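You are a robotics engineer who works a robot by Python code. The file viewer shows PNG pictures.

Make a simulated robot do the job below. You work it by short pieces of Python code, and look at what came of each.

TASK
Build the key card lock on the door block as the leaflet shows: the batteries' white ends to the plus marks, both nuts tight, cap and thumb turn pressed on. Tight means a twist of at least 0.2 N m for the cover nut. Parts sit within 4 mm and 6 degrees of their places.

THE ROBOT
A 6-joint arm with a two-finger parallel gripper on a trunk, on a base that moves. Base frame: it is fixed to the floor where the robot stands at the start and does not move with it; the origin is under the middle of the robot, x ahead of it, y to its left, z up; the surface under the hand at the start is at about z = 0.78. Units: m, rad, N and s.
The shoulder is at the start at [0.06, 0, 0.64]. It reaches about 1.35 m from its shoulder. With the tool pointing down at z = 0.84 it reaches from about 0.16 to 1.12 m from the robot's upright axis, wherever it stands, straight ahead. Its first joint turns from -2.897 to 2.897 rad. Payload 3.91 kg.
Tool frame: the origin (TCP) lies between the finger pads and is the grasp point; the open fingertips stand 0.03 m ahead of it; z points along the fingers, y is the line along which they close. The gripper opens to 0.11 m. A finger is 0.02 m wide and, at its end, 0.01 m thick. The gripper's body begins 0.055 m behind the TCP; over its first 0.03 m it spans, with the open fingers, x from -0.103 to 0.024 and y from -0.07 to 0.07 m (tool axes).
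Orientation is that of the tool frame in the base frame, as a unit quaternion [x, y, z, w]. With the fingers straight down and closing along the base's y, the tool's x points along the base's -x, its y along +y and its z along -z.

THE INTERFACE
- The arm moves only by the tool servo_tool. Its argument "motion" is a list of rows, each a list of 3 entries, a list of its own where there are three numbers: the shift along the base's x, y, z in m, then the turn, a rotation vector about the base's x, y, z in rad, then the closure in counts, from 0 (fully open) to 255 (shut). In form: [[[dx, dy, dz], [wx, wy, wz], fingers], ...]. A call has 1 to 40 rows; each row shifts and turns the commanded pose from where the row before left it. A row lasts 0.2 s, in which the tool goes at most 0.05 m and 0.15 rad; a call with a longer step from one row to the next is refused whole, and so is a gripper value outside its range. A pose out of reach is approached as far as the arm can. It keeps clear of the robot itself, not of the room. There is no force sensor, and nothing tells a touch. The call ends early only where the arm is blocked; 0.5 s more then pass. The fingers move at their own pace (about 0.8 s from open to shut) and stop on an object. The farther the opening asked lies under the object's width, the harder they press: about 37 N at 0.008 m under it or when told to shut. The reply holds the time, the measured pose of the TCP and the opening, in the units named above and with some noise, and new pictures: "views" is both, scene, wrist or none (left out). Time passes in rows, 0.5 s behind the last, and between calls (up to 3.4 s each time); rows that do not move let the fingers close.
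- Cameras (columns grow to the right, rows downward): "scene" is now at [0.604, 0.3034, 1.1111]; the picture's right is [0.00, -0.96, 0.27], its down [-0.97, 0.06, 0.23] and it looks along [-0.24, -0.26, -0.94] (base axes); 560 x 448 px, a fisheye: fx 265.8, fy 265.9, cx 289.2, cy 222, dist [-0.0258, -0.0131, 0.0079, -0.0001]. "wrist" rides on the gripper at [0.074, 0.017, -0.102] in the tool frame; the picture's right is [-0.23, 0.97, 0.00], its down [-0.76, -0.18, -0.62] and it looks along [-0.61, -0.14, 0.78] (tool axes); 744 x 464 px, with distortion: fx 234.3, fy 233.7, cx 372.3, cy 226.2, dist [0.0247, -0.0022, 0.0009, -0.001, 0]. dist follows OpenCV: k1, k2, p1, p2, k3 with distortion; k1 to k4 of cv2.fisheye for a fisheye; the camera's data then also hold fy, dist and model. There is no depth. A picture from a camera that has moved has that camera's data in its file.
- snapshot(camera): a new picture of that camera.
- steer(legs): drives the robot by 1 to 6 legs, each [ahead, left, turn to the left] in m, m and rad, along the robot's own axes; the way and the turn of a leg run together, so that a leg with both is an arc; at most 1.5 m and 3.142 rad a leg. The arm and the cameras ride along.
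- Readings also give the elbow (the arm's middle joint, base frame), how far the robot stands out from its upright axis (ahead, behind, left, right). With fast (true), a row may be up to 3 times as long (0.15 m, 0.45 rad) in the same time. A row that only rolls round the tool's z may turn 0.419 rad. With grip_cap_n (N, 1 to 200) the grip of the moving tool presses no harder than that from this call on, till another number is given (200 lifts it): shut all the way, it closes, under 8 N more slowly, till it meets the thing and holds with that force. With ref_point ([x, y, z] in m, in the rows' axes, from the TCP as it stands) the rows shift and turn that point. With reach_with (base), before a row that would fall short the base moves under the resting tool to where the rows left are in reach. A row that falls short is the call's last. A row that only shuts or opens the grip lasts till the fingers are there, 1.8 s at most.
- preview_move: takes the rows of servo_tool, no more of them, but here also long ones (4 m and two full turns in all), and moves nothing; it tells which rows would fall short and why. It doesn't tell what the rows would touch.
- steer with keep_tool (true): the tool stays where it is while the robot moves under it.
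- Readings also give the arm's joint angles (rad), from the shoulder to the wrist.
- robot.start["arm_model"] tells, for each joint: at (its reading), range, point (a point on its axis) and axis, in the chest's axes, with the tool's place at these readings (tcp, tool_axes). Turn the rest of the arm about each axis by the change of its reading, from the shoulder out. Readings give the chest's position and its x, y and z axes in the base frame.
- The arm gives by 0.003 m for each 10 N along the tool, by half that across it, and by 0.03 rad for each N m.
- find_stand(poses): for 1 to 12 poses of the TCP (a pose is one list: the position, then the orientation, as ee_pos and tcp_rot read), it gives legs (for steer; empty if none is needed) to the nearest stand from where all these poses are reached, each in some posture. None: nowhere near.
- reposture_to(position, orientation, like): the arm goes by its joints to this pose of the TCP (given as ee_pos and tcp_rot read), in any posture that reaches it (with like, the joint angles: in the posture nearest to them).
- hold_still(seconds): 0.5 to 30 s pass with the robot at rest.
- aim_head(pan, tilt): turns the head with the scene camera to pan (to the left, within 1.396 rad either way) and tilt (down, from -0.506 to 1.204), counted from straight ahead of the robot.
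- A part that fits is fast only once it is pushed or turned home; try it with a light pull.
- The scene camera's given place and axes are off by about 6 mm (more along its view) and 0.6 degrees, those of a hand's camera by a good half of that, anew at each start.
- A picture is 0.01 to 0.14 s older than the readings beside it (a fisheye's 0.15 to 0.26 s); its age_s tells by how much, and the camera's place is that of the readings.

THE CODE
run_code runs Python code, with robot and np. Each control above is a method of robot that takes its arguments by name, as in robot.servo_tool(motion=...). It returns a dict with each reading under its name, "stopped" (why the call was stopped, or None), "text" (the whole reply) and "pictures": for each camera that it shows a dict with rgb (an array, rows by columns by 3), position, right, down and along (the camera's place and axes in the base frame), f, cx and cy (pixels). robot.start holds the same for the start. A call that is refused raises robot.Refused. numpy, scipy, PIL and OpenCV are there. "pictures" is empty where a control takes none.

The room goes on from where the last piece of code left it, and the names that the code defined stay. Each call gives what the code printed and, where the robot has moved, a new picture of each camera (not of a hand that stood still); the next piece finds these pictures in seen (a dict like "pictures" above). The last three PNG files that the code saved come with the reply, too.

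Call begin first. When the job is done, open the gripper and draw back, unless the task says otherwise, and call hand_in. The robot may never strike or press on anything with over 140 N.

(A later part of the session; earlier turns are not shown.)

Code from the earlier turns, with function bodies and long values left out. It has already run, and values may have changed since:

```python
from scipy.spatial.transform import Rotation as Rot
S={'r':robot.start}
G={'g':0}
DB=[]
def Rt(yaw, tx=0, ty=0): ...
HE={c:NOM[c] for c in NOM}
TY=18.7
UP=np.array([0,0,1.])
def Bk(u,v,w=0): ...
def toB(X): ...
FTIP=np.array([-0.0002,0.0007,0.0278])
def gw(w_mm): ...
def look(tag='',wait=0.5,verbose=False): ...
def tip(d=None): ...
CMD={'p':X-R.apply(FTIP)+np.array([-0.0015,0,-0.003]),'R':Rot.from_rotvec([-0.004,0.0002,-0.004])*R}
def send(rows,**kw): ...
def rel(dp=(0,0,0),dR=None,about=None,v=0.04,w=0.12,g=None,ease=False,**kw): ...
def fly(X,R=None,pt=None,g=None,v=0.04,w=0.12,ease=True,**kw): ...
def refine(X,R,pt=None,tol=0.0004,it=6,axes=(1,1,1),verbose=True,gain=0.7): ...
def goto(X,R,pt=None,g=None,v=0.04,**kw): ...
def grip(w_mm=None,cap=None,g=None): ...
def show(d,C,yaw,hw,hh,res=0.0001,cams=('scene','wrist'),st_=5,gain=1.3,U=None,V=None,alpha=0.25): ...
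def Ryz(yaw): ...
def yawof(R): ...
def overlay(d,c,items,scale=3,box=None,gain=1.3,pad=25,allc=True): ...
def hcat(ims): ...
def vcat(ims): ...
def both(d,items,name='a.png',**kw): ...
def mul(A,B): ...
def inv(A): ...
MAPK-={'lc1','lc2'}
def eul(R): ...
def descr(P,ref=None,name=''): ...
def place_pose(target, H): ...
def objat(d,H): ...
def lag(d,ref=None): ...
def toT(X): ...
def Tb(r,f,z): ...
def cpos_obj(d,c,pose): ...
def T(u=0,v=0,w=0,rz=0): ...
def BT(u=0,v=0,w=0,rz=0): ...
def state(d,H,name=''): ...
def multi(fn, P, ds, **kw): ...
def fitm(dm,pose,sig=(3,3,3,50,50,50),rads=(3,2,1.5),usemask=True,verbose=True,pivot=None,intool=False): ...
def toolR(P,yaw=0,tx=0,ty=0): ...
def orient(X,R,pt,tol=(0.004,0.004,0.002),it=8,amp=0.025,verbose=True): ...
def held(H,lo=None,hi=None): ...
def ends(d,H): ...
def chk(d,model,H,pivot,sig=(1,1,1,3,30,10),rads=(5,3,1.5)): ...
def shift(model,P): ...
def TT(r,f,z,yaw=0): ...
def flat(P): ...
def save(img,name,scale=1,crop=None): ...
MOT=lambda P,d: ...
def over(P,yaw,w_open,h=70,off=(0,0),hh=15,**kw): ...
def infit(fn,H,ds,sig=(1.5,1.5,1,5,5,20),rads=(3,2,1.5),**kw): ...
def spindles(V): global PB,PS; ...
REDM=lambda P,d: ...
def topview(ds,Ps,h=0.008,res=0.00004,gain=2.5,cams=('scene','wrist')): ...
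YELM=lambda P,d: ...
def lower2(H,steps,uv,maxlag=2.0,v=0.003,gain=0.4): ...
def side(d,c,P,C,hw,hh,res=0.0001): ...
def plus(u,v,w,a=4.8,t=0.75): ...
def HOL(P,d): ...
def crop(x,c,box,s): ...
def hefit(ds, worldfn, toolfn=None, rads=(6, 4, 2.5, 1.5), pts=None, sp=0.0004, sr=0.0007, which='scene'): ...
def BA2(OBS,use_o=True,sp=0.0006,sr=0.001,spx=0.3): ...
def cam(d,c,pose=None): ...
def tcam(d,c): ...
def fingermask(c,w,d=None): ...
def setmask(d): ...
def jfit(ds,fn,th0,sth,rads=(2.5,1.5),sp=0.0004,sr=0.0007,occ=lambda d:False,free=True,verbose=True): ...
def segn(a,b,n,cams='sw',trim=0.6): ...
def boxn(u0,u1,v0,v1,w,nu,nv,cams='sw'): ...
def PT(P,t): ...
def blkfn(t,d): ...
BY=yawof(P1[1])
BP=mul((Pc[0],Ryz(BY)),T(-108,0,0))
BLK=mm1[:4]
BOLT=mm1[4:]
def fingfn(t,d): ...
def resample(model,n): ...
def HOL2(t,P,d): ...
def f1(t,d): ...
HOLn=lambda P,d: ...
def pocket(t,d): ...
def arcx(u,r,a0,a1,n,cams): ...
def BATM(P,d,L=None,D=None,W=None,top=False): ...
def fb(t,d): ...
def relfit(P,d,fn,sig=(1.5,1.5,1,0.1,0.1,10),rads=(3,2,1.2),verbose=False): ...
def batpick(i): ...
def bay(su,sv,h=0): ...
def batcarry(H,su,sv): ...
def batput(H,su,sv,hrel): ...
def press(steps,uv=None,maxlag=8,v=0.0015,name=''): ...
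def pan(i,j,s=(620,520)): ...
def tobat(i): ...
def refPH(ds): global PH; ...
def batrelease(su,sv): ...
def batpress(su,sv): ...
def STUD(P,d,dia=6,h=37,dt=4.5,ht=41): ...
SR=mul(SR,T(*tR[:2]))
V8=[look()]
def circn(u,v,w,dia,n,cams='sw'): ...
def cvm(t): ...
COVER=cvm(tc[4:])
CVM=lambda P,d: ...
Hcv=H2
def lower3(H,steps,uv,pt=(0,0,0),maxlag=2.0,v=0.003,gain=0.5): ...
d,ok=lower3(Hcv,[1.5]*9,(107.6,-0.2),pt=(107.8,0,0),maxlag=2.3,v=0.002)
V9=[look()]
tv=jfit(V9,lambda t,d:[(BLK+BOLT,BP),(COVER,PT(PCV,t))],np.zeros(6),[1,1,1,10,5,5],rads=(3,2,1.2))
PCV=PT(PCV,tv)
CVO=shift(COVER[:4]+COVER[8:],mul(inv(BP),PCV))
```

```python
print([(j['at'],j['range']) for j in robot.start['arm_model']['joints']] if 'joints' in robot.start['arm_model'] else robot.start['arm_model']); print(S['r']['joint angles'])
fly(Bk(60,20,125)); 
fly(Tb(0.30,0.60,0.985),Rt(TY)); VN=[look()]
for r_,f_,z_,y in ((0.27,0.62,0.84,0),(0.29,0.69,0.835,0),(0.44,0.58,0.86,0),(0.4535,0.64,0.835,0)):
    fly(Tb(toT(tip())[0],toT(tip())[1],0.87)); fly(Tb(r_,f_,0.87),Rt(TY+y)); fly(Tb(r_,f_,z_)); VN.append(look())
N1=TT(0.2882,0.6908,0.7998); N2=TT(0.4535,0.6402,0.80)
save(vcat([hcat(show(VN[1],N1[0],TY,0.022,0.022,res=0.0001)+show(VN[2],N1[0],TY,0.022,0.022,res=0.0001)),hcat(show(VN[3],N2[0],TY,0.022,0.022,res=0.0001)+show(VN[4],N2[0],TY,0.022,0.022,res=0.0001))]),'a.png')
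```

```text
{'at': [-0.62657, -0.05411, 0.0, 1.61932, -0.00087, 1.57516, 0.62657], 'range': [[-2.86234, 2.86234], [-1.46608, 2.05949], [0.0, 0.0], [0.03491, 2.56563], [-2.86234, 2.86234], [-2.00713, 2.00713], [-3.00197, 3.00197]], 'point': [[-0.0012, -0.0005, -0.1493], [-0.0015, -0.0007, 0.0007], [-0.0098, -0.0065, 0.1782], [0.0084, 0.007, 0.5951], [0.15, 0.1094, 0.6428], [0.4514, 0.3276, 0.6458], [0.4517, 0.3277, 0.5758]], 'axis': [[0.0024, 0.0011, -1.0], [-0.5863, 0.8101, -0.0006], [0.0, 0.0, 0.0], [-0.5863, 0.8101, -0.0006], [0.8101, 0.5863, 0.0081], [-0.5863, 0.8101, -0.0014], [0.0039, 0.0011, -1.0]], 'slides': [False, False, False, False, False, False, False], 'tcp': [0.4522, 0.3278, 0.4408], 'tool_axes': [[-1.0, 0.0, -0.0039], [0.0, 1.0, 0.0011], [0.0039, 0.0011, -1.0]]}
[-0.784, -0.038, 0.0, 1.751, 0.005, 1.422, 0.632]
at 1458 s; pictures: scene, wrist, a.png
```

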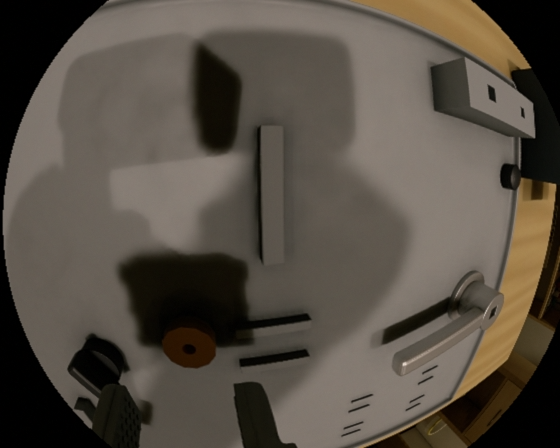

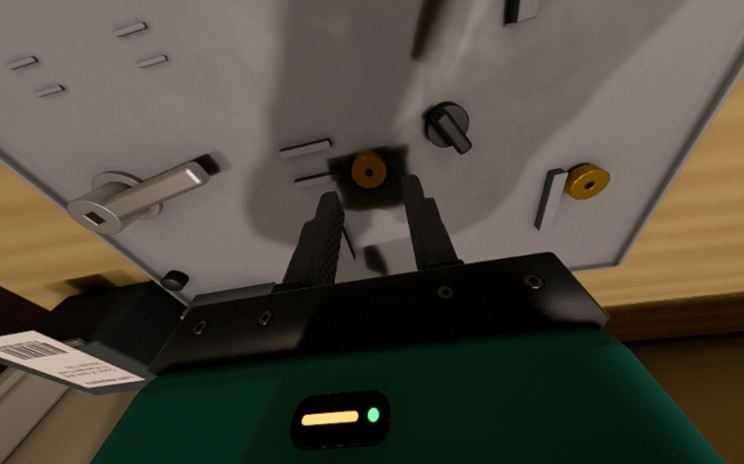

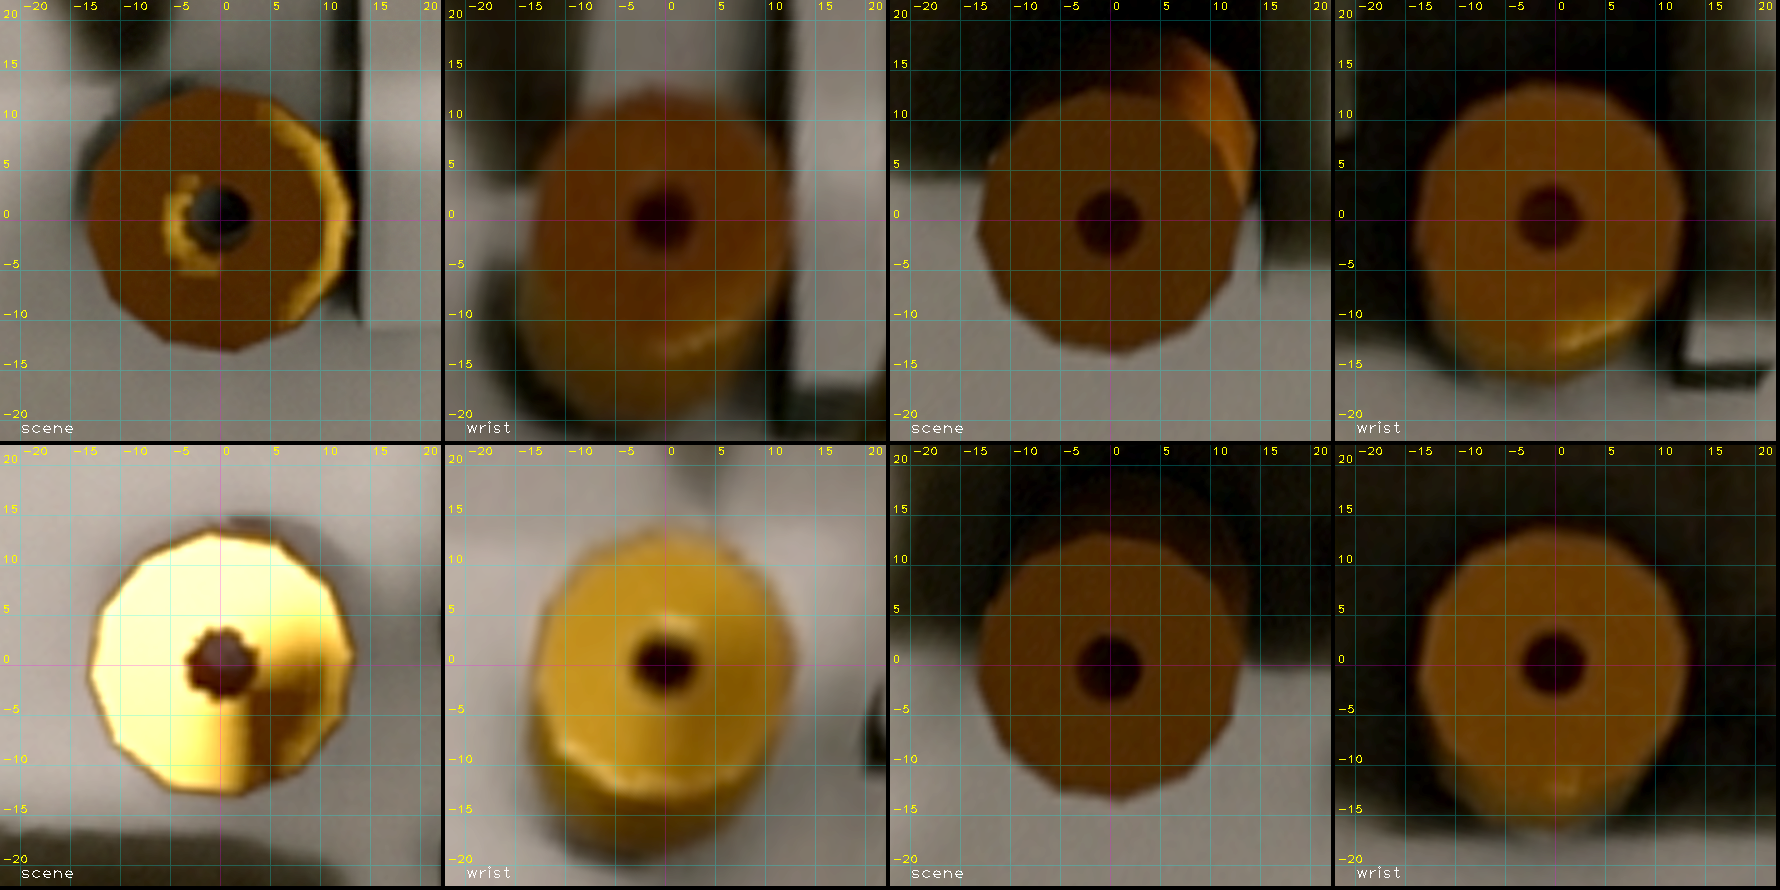

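```python
ND=dict(R=13.2,hole=6.6,h=14.)
def NUT(P,d,R=None,hole=None,h=None,bottom=True):
    R=R or ND['R']; hole=hole or ND['hole']; h=h or ND['h']; m=circn(0,0,0,hole,24)
    V=[(R*np.cos(k*np.pi/6),R*np.sin(k*np.pi/6)) for k in range(13)]
    for k in range(12): m+=segn((*V[k],0),(*V[k+1],0),7,'sw',0.8)
    if bottom:
        for c in HE:
            e=cpos_obj(d,c,P)
            for k in range(12):
                a=(k+.5)*np.pi/6
                if e[0]*np.cos(a)+e[1]*np.sin(a)>13+0.15*e[2]: m+=segn((*V[k],-h),(*V[k+1],-h),5,c[0],0.8)
    return m
N1=TT(0.2880,0.6908,0.7995,4); N2=TT(0.4533,0.6402,0.7995,4)
tn=jfit(VN+V8[1:3]+V8[4:],lambda t,d:[(NUT(N1,d,*t[:3]),PT(N1,[t[4],t[5],t[3],0,0,t[6]])),(NUT(N2,d,*t[:3]),PT(N2,[t[7],t[8],t[3],0,0,t[9]]))],[13.2,6.6,13,0,0,0,0,0,0,0],[.5,.5,3,1,1,1,100,1,1,100],rads=(3,2,1.2))
N1=PT(N1,[tn[4],tn[5],tn[3],0,0,tn[6]]); N2=PT(N2,[tn[7],tn[8],tn[3],0,0,tn[9]]); ND.update(R=tn[0],hole=tn[1],h=tn[2])
for P in (N1,N2): print(toT(P[0]),yawof(P[1])-TY)
save(vcat([hcat([overlay(x,c,[(NUT(P,x),P,(255,0,255))],scale=6,allc=False,pad=12) for x,c in L]) for P,L in ((N2,((V8[5],'scene'),(VN[3],'wrist'),(VN[4],'scene'),(VN[1],'scene'))),(N1,((VN[1],'wrist'),(VN[2],'scene'),(VN[4],'wrist'),(V8[5],'wrist'))))]),'a.png')
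```

```text
n 3319 med 0.277 inl 0.9 
 th [13.41  6.35 14.31  0.66 -0.07  0.09 31.78  0.02  0.14 29.39] 
 sd [0.01 0.05 0.07 0.14 0.14 0.14 9.58 0.14 0.14 9.3 ]
 pose dev rms [0.33 0.27 0.28 0.38 0.11 0.5 ]
[0.2879 0.6909 0.8002] 5.820814662112355
[0.4533 0.6403 0.8002] 5.68384221311873
at 1458 s; pictures: a.png
```

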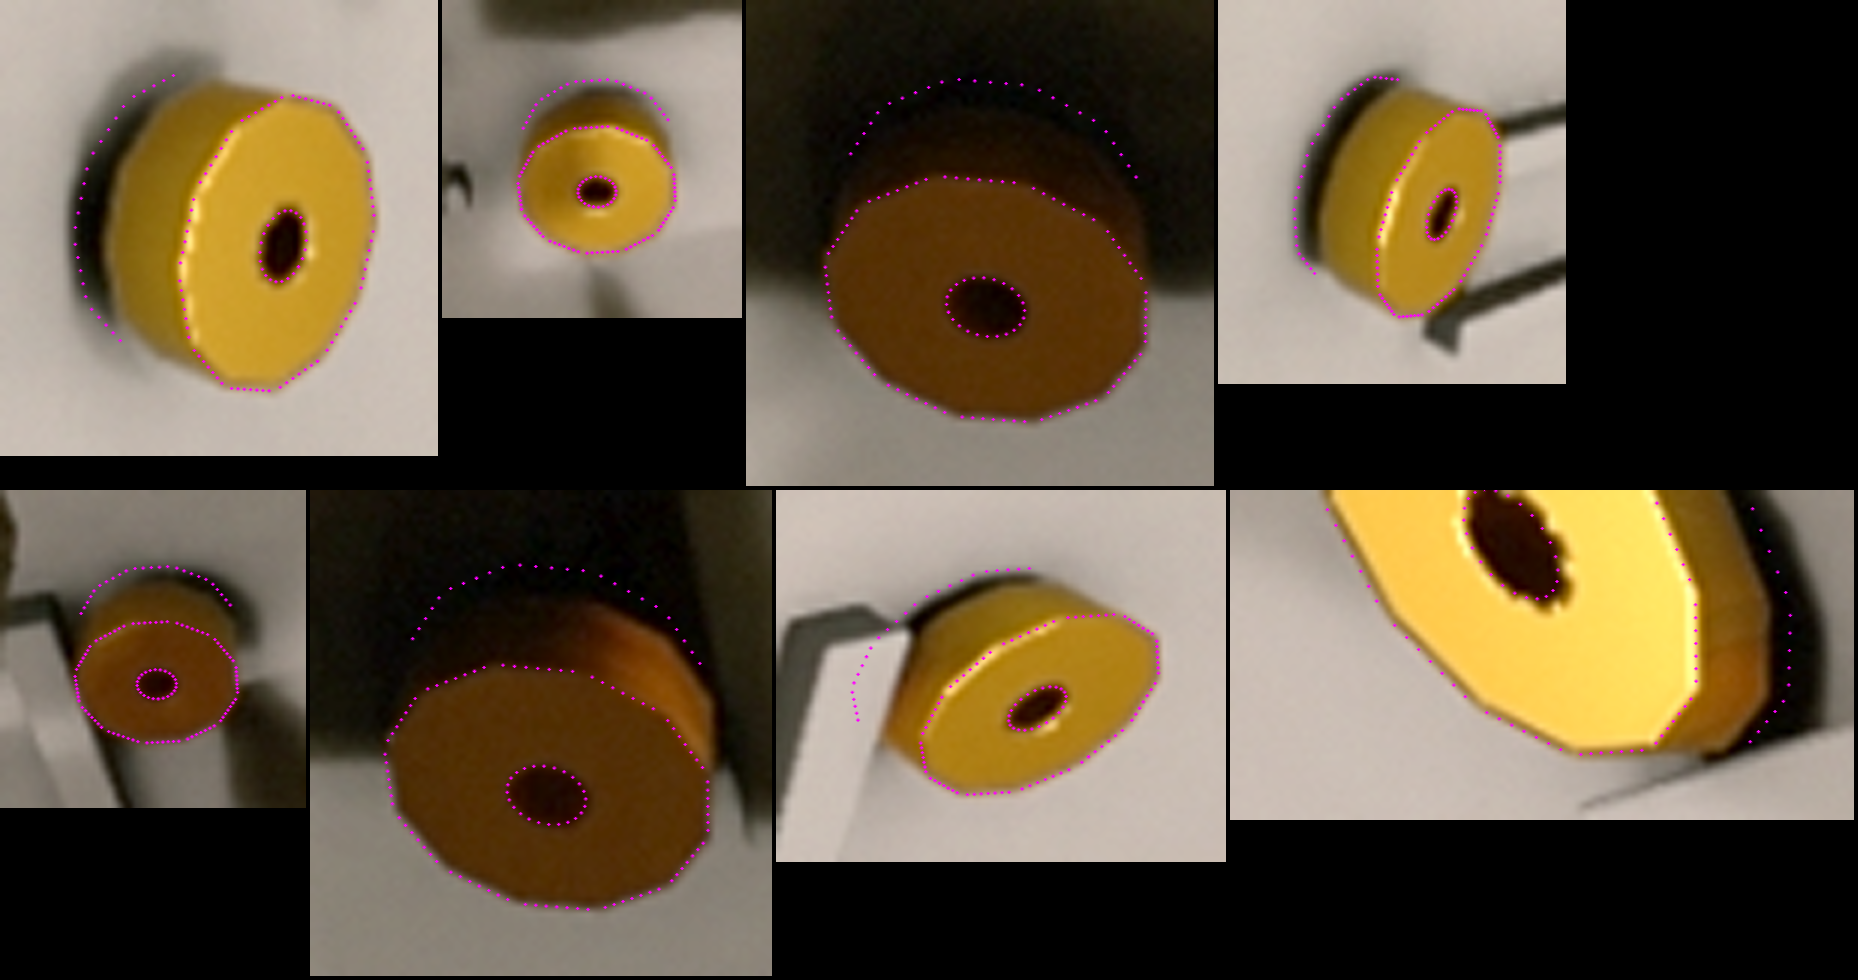

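```python
tn=jfit(VN+V8[1:3]+V8[4:],lambda t,d:[(NUT(N1,d,*t[:3]),PT(N1,[t[4],t[5],t[3],0,0,t[6]])),(NUT(N2,d,*t[:3]),PT(N2,[t[7],t[8],t[3],0,0,t[9]]))],[13.3,6.5,10,0,0,0,0,0,0,0],[.5,.5,1,1,1,1,100,1,1,100],rads=(2,1.2),free=False)
N1=PT(N1,[tn[4],tn[5],tn[3],0,0,tn[6]]); N2=PT(N2,[tn[7],tn[8],tn[3],0,0,tn[9]]); ND.update(R=tn[0],hole=tn[1],h=tn[2])
def nutpick(P,yaw,off=(0,0),wo=33):
    R=toolR(P,yaw); d=goto(mul(P,T(off[0],off[1],7))[0],R,it=1,v=0.01,g=gw(wo))
    d=orient(mul(P,T(off[0],off[1],7))[0],R,FTIP,tol=(0.006,0.006,0.02),it=2,amp=0.02)
    Q=relfit(P,d,NUT,sig=(1.5,1.5,1,0.1,0.1,20)); descr(Q,P,'seen')
    if np.linalg.norm(Q[0]-P[0])>0.002: return None,d
    d=goto(mul(Q,T(off[0],off[1],-2))[0],R,it=1,v=0.004); l0=lag(d)[0][2]
    for s in (2,2,1.6):
        rel([0,0,-s/1000],v=0.002); d=look(); print((mul(inv(Q),(tip(d),Q[1]))[0]*1000).round(2),lag(d)[0].round(1))
        if l0-lag(d)[0][2]>1.8: print('contact'); return None,d
    d=refine(mul(Q,T(off[0],off[1],-7.6))[0],R,it=2,tol=0.0006)
    w=grip(g=255,cap=25); d=look(); Q=relfit(Q,d,NUT,sig=(2,2,0.5,0.1,0.1,30)); H=mul(inv(d['pose']),Q); print('w',w)
    rel([0,0,0.03],v=0.008); d=look(); H=infit(NUT,H,[d],sig=(1,1,0.5,5,5,20),rads=(3,2,1.2)); print('H',((H[0]-FTIP)*1000).round(2),eul(Rot.from_euler('x',180,degrees=True)*H[1]),d['r']['grip_width'])
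    return H,d
MAPK.discard('n2')
Hn,d=nutpick(N2,-15)
if Hn: both(d,[(NUT(objat(d,Hn),d),objat(d,Hn),(255,0,255))],allc=False)
```

```text
n 3463 med 0.259 inl 0.92 
 th [13.41  6.34  9.95 -0.01  0.02  0.01  6.84  0.02 -0.04 -0.38] 
 sd [0.01 0.05 0.06 0.02 0.02 0.02 9.12 0.02 0.02 8.91]
it 1 err mm [-0.01  0.36 -0.09] mrad [ 4.7 -0.8  2.4] cmd-meas [ 0.7 -0.9  1.1] nloc 2 w 0.0328
  orient [ 4.7 -0.8  2.4]
seen pos mm [ 0.17 -0.15  0.21] rot mrad [ 0.  -0.   4.2]
it 1 err mm [ 0.48  0.31 -1.  ] mrad [ 4.8 -1.3  1.9] cmd-meas [-0.3 -1.6  1.6] nloc 2 w 0.0328
[-0.23  0.23 -4.4 ] [ 1.7 -0.3  1. ]
[-0.2   0.2  -6.33] [ 1.6 -0.3  1. ]
[-0.06  0.18 -6.38] [ 1.5 -0.3 -0.6]
contact
at 1468 s; pictures: scene, wrist
```

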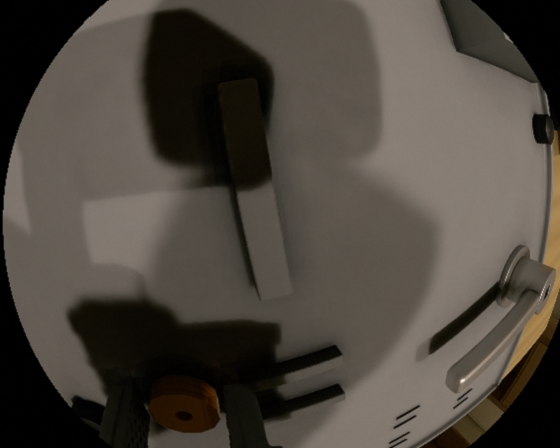

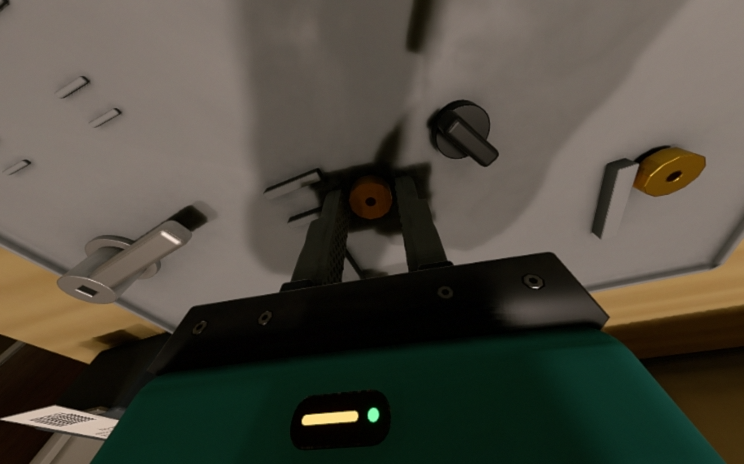

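```python
def nutclose(Q):
    d=look(); print((mul(inv(Q),(tip(d),Q[1]))[0]*1000).round(2),lag(d)[0].round(1))
    w=grip(g=255,cap=25); d=look(); Q=relfit(Q,d,NUT,sig=(2,2,0.5,0.1,0.1,30)); H=mul(inv(d['pose']),Q); print('w',w)
    rel([0,0,0.03],v=0.008); d=look(); H=infit(NUT,H,[d],sig=(1,1,0.5,5,5,20),rads=(3,2,1.2)); print('H',((H[0]-FTIP)*1000).round(2),eul(Rot.from_euler('x',180,degrees=True)*H[1]),d['r']['grip_width'])
    return H,d
rel([0,0,0.0022],v=0.002)
Hn,d=nutclose(N2)
both(d,[(NUT(objat(d,Hn),d),objat(d,Hn),(255,0,255))],allc=False)
```

```text
[ 0.66 -0.23 -6.15] [ 0.9 -0.2  1.6]
w 0.0255
fit n 171 med 0.12 inl 0.99 dx [-0.06 -0.1  -0.04 -0.78  0.84 -1.12] sd [ 0.07  0.05  0.05  3.74  4.51 15.98]
in-hand change pos mm [-0.06 -0.1  -0.04] rot mrad [-0.8  0.8 -1.1]
H [-0.03  0.09 -6.34] [   1.7   -6.4 1827.1] 0.0255
at 1473 s; pictures: scene, wrist, a.png
```

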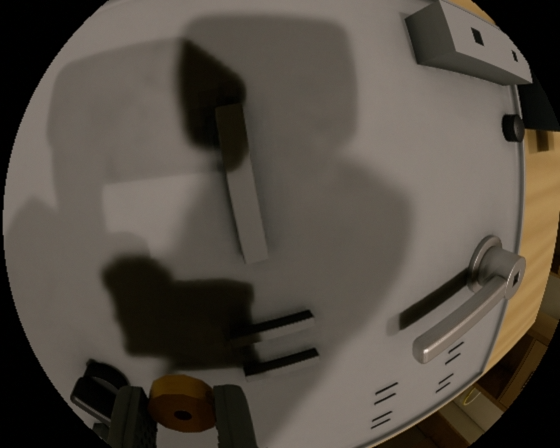

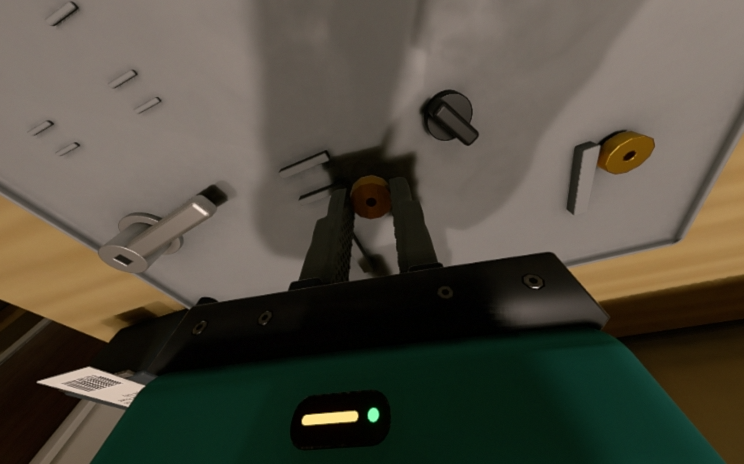

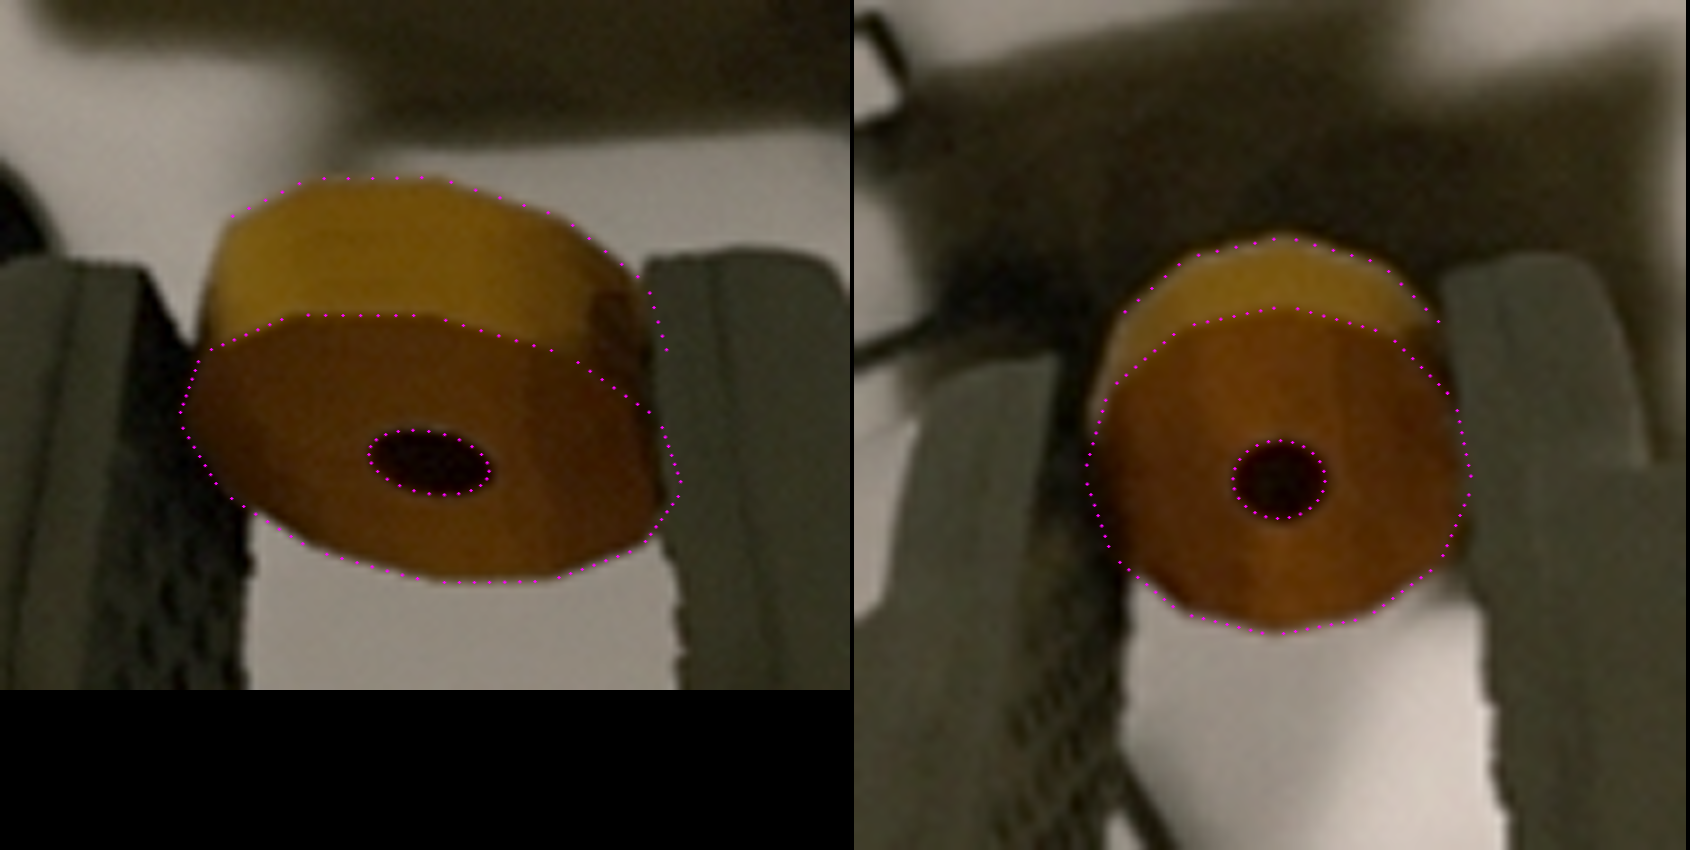

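```python
held(Hn,(-14,-14,-10),(14,14,1))
def tyaw(R): return (yawof(R)-90+120)%360-120    # tool yaw, -120..240
fly(tip(d)*[1,1,0]+[0,0,0.975])
fly(Bk(290,20,110),Rt(90),pt=Hn[0]); fly(mul(SR,T(0,0,90))[0],Rt(170),pt=Hn[0])
print(S['r']['joint angles'])
X=mul(SR,T(0,0,56))[0]; d=goto(X,Rt(170),Hn[0],it=1,v=0.015)
d=orient(X,Rt(170),Hn[0],tol=(0.006,0.006,0.05),it=2,amp=0.02)
d=refine(X,Rt(170),Hn[0],tol=0.0003,it=5,axes=(1,1,0.3)); state(d,Hn); infit(NUT,Hn,[d],sig=(1,1,0.5,5,5,20),rads=(3,2,1.2))
both(d,[(NUT(objat(d,Hn),d),objat(d,Hn),(255,0,255)),(STUD(SR,d,5.8,37,3.85,41.3),SR,(0,255,0))],allc=False)
```

```text
[-0.344, -0.239, 0.0, 1.967, -0.005, 1.421, -2.621]
it 1 err mm [-0.1   1.96  0.11] mrad [-7.5  5.7 -3. ] cmd-meas [-0.  -3.7 -0.2] nloc -1 w 0.0255
  orient [-7.6  5.9 -3. ]
  orient [1.3 0.8 3.6]
it 5 err mm [-0.44  0.28 -0.  ] mrad [-0.8  3.3  4.5] cmd-meas [ 0.7 -2.5  1.1] nloc -1 w 0.0255
 obj [255.31  -0.39  56.  ] rot [   6.1   -0.4 3072.7] lag [2.5 0.4 1.1] [ 4.2  5.6 -4.5] w 0.0255
fit n 165 med 0.2 inl 0.93 dx [ 0.33  0.04  0.06 -1.98  0.79  2.42] sd [ 0.08  0.06  0.06  3.8   4.38 16.45]
in-hand change pos mm [0.33 0.04 0.06] rot mrad [-2.   0.8  2.4]
at 1495 s; pictures: scene, wrist, a.png
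```

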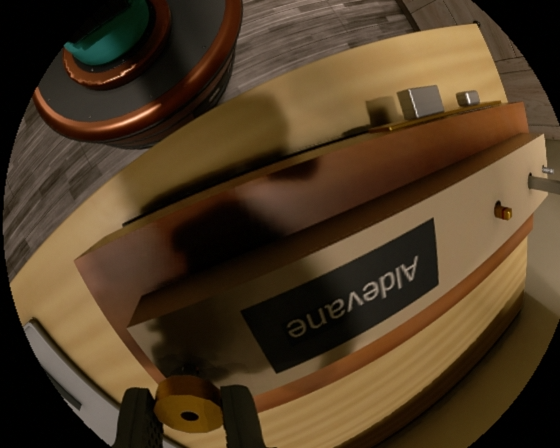

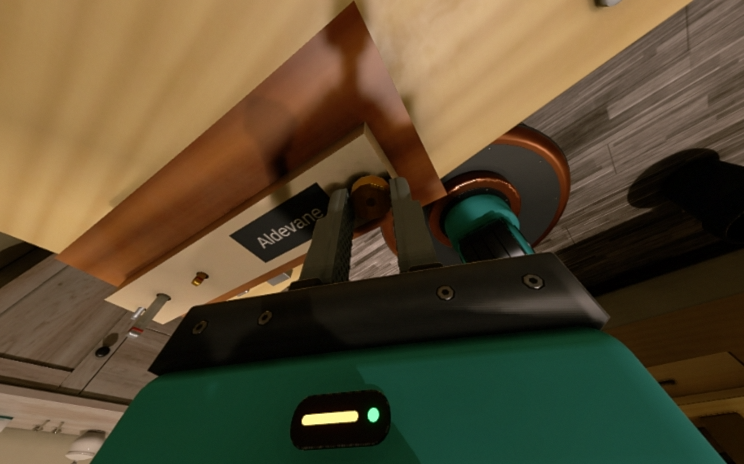

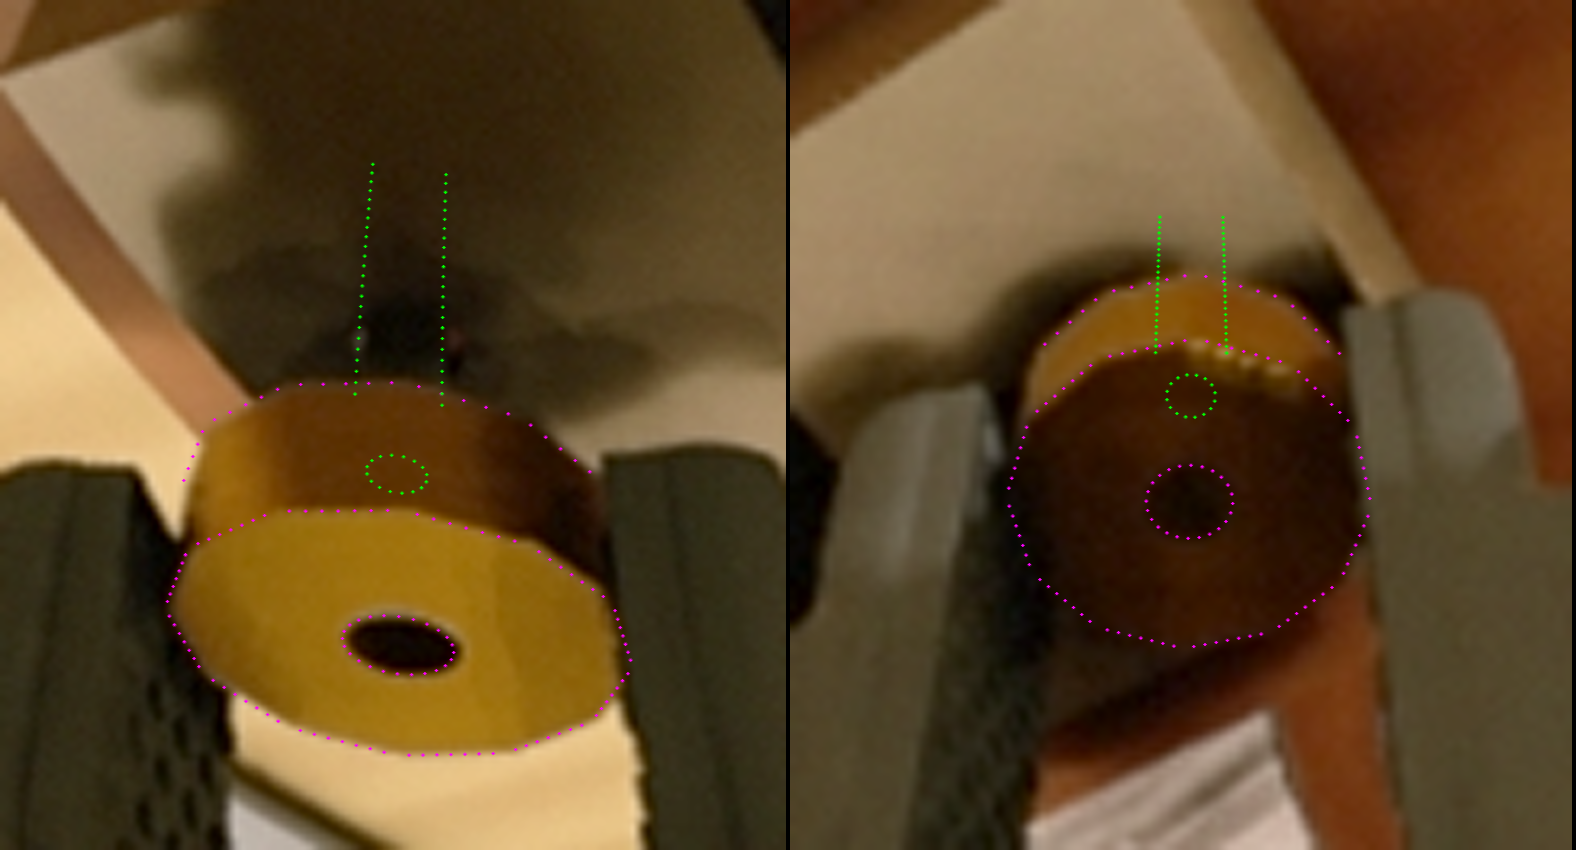

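```python
Hn=infit(NUT,Hn,[DB[-1],DB[-2]],sig=(0.1,0.1,0.5,5,5,20),rads=(2,1.2))
d,ok=lower3(Hn,[2,1.5,1.5,1.3,1.3,1.3,1.3,1.3,1.3,1.3,1.3,1.3],toB(SR[0])[:2],maxlag=1.9,v=0.002)
infit(NUT,Hn,[d],sig=(1,1,0.5,20,20,20),rads=(3,2,1.2))
both(d,[(NUT(objat(d,Hn),d),objat(d,Hn),(255,0,255)),(STUD(SR,d,5.8,37,3.85,41.3),SR,(0,255,0))],allc=False)
```

```text
fit n 339 med 0.23 inl 0.96 dx [ 0.19  0.01  0.   -3.56 -0.06 -0.98] sd [ 0.05  0.04  0.04  3.24  4.05 14.46]
in-hand change pos mm [0.19 0.01 0.  ] rot mrad [-3.6 -0.1 -1. ]
 obj [255.9    0.25  54.8 ] rot [   5.9   -6.  3071.6] lag [ 1.9 -0.   0.3] [ 4.1  5.6 -4.4] w 0.0255
 obj [255.3   -0.43  53.45] rot [   4.2  -10.6 3071.6] lag [2.4 0.5 0.2] [ 1.1  6.8 -4.4] w 0.0255
 obj [255.58  -0.42  51.26] rot [   6.8   -9.4 3071.8] lag [2.3 0.7 0.9] [ 1.9  5.1 -4.6] w 0.0255
 obj [255.29  -0.36  50.08] rot [   5.5   -7.1 3071.6] lag [2.6 0.9 0.8] [ 3.4  5.9 -4.4] w 0.0255
 obj [255.58   0.24  48.43] rot [   7.8   -4.3 3071.9] lag [2.6 0.5 1.1] [ 5.2  4.4 -4.7] w 0.0255
 obj [255.58   0.23  48.43] rot [   7.9   -5.4 3071.9] lag [ 2.6  0.4 -0.2] [ 4.5  4.3 -4.7] w 0.0255
 obj [255.59   0.22  48.42] rot [   8.1   -6.7 3072. ] lag [ 2.6  0.2 -1.5] [ 3.6  4.2 -4.8] w 0.0255
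resisted
fit n 176 med 0.21 inl 0.95 dx [ 0.14  0.04 -0.29 -7.17 -0.21 -1.29] sd [ 0.08  0.06  0.06  6.32  9.25 16.39]
in-hand change pos mm [ 0.14  0.04 -0.29] rot mrad [-7.2 -0.2 -1.3]
at 1501 s; pictures: scene, wrist, a.png
```

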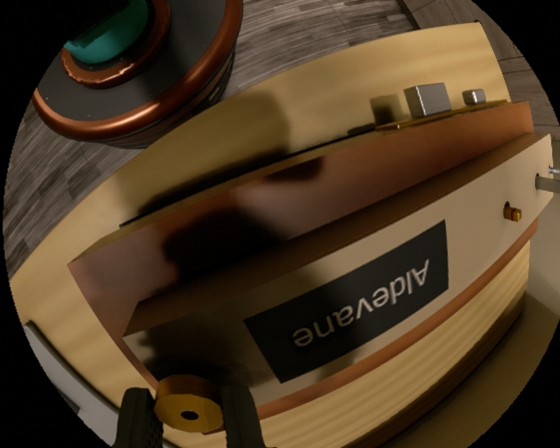

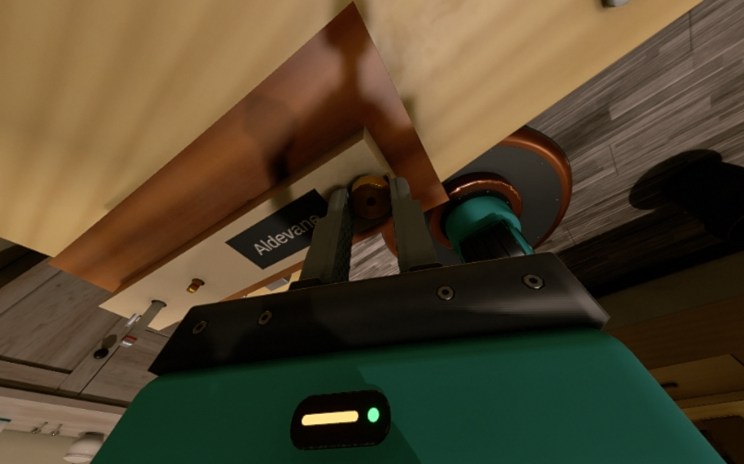

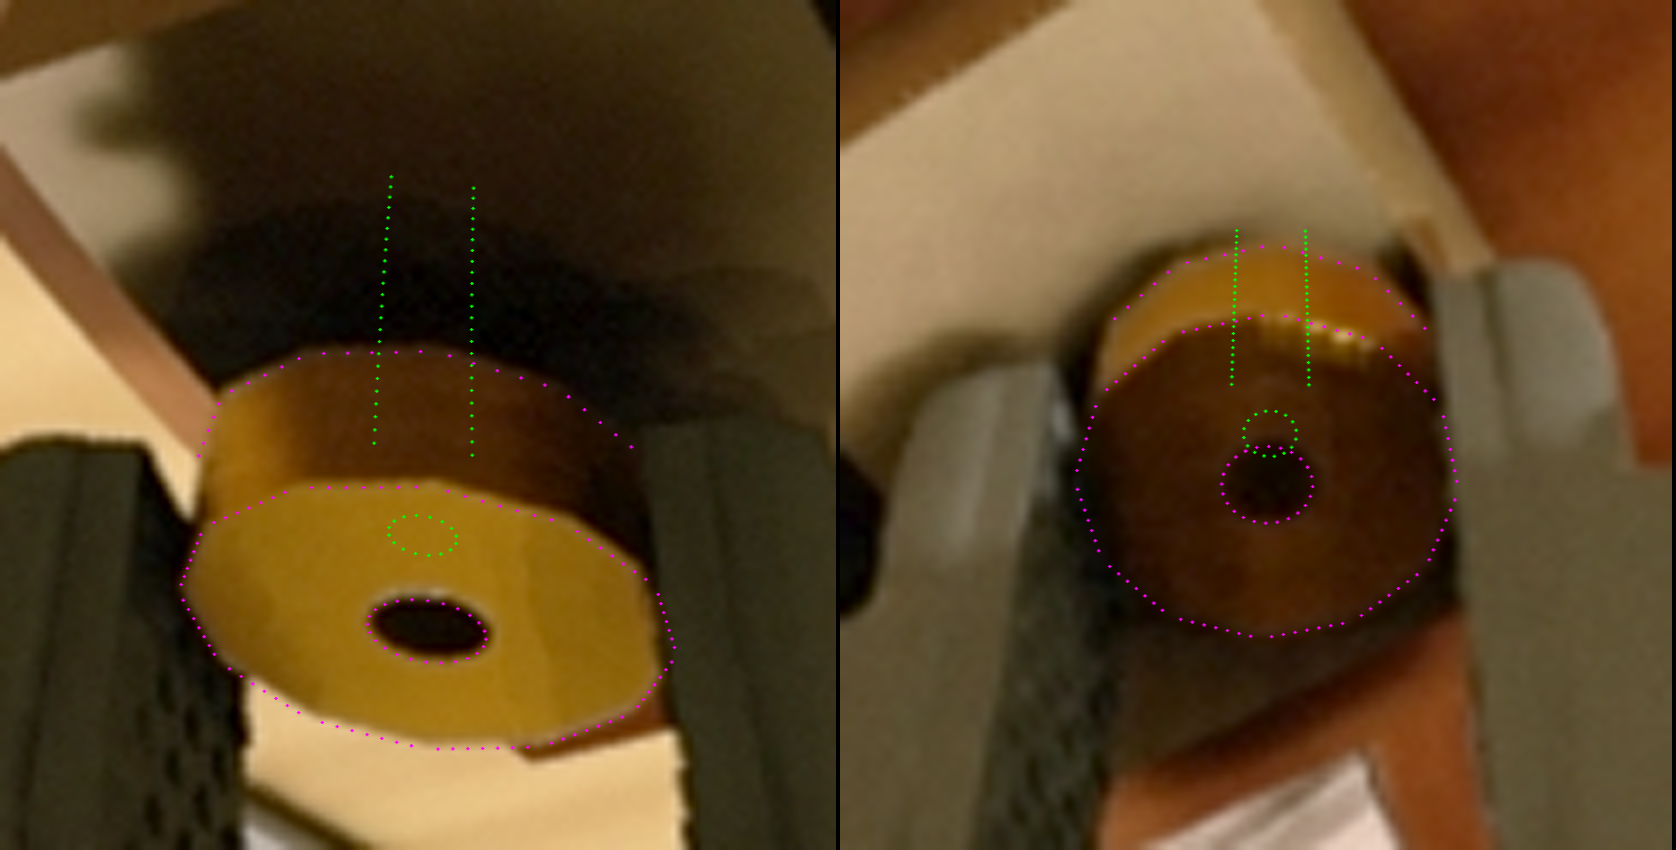

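```python
def roll(deg,dz=0,w=0.1):
    # clockwise (seen from above) about the tool's own axis
    return rel([0,0,dz/1000],Rot.from_rotvec(CMD['R'].apply([0,0,1])*np.radians(deg)),w=w)
def nstate(d,H,fitn=True):
    l=lag(d); s=''
    if fitn:
        H2=fitm([(d,NUT(objat(d,H),d))],H,sig=(1,1,1,20,20,80),rads=(3,2,1.2),intool=True,verbose=False); Q=mul(inv(H),H2); s='slip %s %s'%((Q[0]*1000).round(1),eul(Q[1]).round(0))
    else: H2=H
    q=toB(objat(d,H2)[0]); print('yaw %.1f nut %s lag %s twist %s w %.4f j7 %.2f'%(tyaw(d['pose'][1]),q.round(2),l[0].round(1),l[1].round(1),d['r']['grip_width'],d['r']['joint angles'][6]),s)
    return q,l
def screw(H,steps,pre=-0.5,tw0=None,dtw=14):
    l=lag(S['d']); TW=[]
    for s in steps:
        dz=float(np.clip(pre-l[0][2],-1.5,1.0)); roll(s,dz if abs(dz)>0.3 else 0); d=look(); q,l=nstate(d,H); TW.append(l[1][2])
        if tw0 is not None and l[1][2]<tw0-dtw: print('twist'); break
    return d,TW
d,TW=screw(Hn,[20,30,30,30],tw0=-5)
```

```text
yaw 150.1 nut [255.48   0.12  48.1 ] lag [ 2.5  0.3 -0.4] twist [ 1.1  1.1 -1.1] w 0.0255 j7 -2.29 slip [ 0.2  0.1 -0.2] [-2. 10.  2.]
yaw 120.2 nut [255.78   0.09  47.95] lag [ 2.5  0.3 -0.3] twist [ 2.1  0.5 -3.6] w 0.0255 j7 -1.76 slip [-0.  -0.  -0.3] [ 1.  4. 13.]
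yaw 90.1 nut [255.77   0.06  47.92] lag [ 2.4  0.2 -0.2] twist [ 3.9 -2.  -2.6] w 0.0255 j7 -1.24 slip [-0.1 -0.  -0.2] [-8.  0. 10.]
yaw 60.1 nut [255.57   0.1   48.07] lag [ 2.4  0.3 -0.4] twist [ 5.  -8.1 -2.2] w 0.0255 j7 -0.72 slip [-0.1  0.1  0. ] [-11.  -4.  -8.]
at 1510 s; pictures: scene, wrist
```

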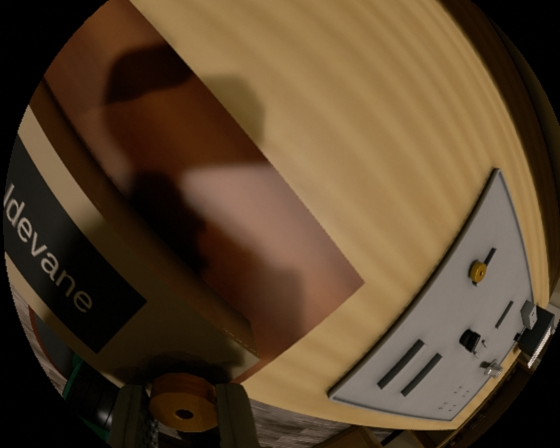

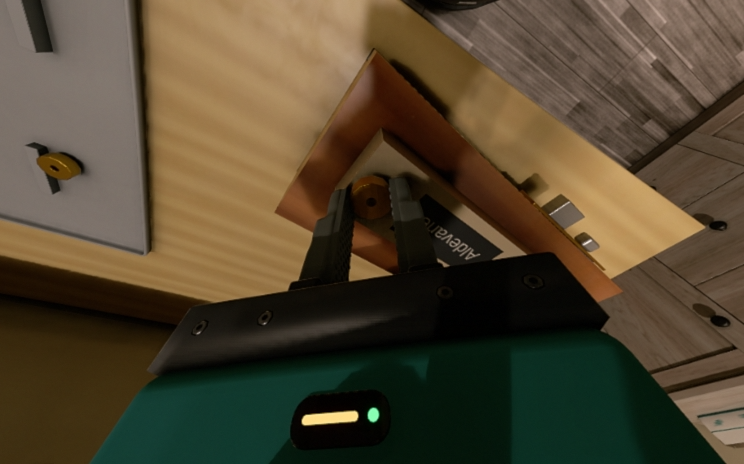

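```python
d,TW=screw(Hn,[30]*6,tw0=-3,pre=-0.8)
```

```text
yaw 30.2 nut [255.51   0.03  47.91] lag [ 2.4  0.3 -0.7] twist [-2.8 -8.7 -2.6] w 0.0255 j7 -0.20 slip [-0.2  0.1  0. ] [-10.  -3.   5.]
yaw 0.1 nut [255.65   0.08  47.7 ] lag [ 2.2  0.4 -0.4] twist [-4.5 -6.5 -2.5] w 0.0255 j7 0.33 slip [-0.2  0.   0. ] [ 5. -6.  3.]
code28:20: RuntimeWarning: invalid value encountered in cast
  ui=np.clip(np.round(uv).astype(int),0,[w-1,h-1])
yaw -30.0 nut [255.63   0.06  47.49] lag [ 2.3  0.5 -0.6] twist [-9.5 -4.6  0.3] w 0.0255 j7 0.85 slip [-0.2 -0.  -0. ] [ -7.  10. -24.]
yaw -59.9 nut [255.79  -0.04  47.65] lag [ 2.4  0.6 -0.5] twist [-10.2  -0.5  -0.9] w 0.0255 j7 1.38 slip [-0.   0.1  0.2] [-5. -7.  5.]
yaw -89.9 nut [255.7   -0.14  47.62] lag [ 2.5  0.6 -0.4] twist [-7.8  0.1 -1.3] w 0.0255 j7 1.90 slip [0.  0.  0.3] [1. 4. 8.]
yaw 239.9 nut [255.29   0.02  47.54] lag [ 2.8  0.6 -0.8] twist [-3.6  4.7  2.1] w 0.0255 j7 2.43 slip [-0.  -0.1  0.3] [14.  5. 13.]
at 1522 s; pictures: scene, wrist
```

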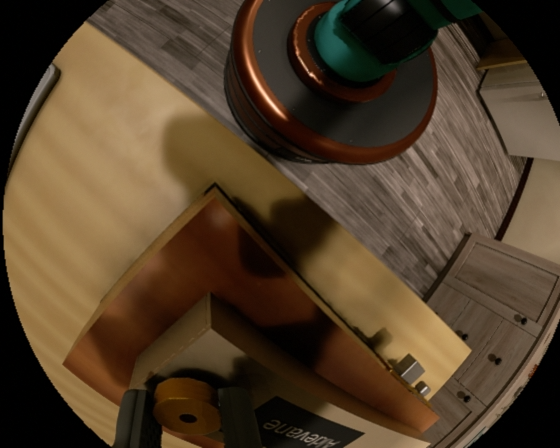

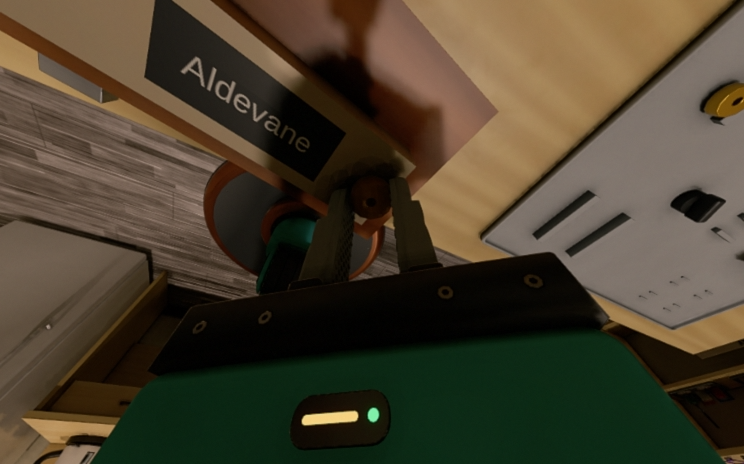

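```python
def rollx(deg,dz=0,w=0.3):
    ax=CMD['R'].apply([0,0,1]); n=max(1,int(np.ceil(abs(np.radians(deg))/w))); k=np.diff((1-np.cos(np.pi*np.arange(int(n*1.6)+3)/(int(n*1.6)+2)))/2) if abs(deg)>20 else np.ones(n)/n
    rows=[[[0.,0.,0.],list(map(float,ax*np.radians(deg)*s)),int(G['g'])] for s in k]
    if dz:
        for r_,s in zip(rows,k): r_[0][2]=float(dz/1000*s)
    return send(rows)
def regrip(ST,H,back,cap=15,depth=7.8,lfree=1.0):
    d=S['d']; Q=objat(d,H); l=lag(d)[0][2]
    if abs(lfree-l)>0.8: rel([0,0,(lfree-l)/1000*0.8],v=0.002)
    grip(32.5); held(None); rollx(-back); d=look()
    Q0=(mul(ST,T(0,0,toB(Q[0])[2]))[0],Ryz(yawof(Q[1]))); Q=multi(NUT,Q0,[d],sig=(0.3,0.3,1,2,2,60),rads=(3,2,1.2),verbose=False)
    d=refine(Q[0]-UP*depth/1000,CMD['R'],tol=0.0006,it=3,verbose=False)
    ang=(tyaw(d['pose'][1])-yawof(Q[1])-15+15)%30-15
    if abs(ang)>3: rollx(ang)
    w=grip(g=255,cap=cap); d=look(); H=mul(inv(d['pose']),Q); held(H,(-14,-14,-10),(14,14,1))
    print('regrip: nut top %.2f'%toB(Q[0])[2],'xy',toB(Q[0])[:2].round(2),'flat err %.1f'%ang,'w',w,'H',((H[0]-FTIP)*1000).round(1))
    return H,d
def stroke(H,chunks,pitch=1.0):
    for s in chunks:
        rollx(s,-pitch*s/360,w=0.12); d=look(); q,l=nstate(d,H)
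    return d,q,l
for k in range(2):
    Hn,d=regrip(SR,Hn,300); nstate(d,Hn); d,q,l=stroke(Hn,[100,100,100])
```

```text
regrip: nut top 47.28 xy [255.53   0.21] flat err -0.7 w 0.0255 H [ 0.1 -0.1 -7.3]
yaw 179.9 nut [255.57   0.21  47.29] lag [1.6 0.8 1.5] twist [3.9 7.8 1.6] w 0.0255 j7 -2.80 slip [-0.  0.  0.] [ -2.   6. -20.]
yaw 80.4 nut [255.72   0.13  47.04] lag [1.4 0.5 1.5] twist [ 7.  -1.9 -6.3] w 0.0255 j7 -1.07 slip [-0.   0.1  0. ] [-8.  2. -5.]
yaw -19.9 nut [255.6    0.17  46.93] lag [1.1 0.6 1.6] twist [-5.2  1.7 -1.8] w 0.0255 j7 0.68 slip [-0.   0.2  0.3] [ -7. -10. -13.]
yaw -119.7 nut [255.27  -0.03  46.71] lag [1.6 1.  1.4] twist [-2.2  9.1 -5.1] w 0.0255 j7 2.43 slip [ 0.  -0.   0.2] [ 8. -6. -6.]
regrip: nut top 46.44 xy [255.58   0.2 ] flat err -1.3 w 0.0256 H [-0.4 -0.1 -7.2]
yaw 180.3 nut [255.53   0.2   46.49] lag [1.9 0.1 2.1] twist [ 1.2  7.3 -5.5] w 0.0256 j7 -2.81 slip [-0. -0.  0.] [  4.   4. -14.]
yaw 80.2 nut [255.69   0.19  46.31] lag [1.5 0.4 1.9] twist [ 6.7 -0.8 -4.1] w 0.0256 j7 -1.07 slip [ 0.  0. -0.] [ 0.  9. -5.]
yaw -19.8 nut [255.68   0.18  46.1 ] lag [1.7 0.8 1.9] twist [ 0.  -3.8 -4.4] w 0.0256 j7 0.68 slip [0.  0.2 0. ] [-16.  -2.  -9.]
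yaw -119.8 nut [255.24   0.03  45.85] lag [2.3 0.6 1.7] twist [-3.1  5.4 -3.1] w 0.0256 j7 2.43 slip [-0.2  0.1 -0.1] [  1. -12.  -5.]
at 1585 s; pictures: scene, wrist
```

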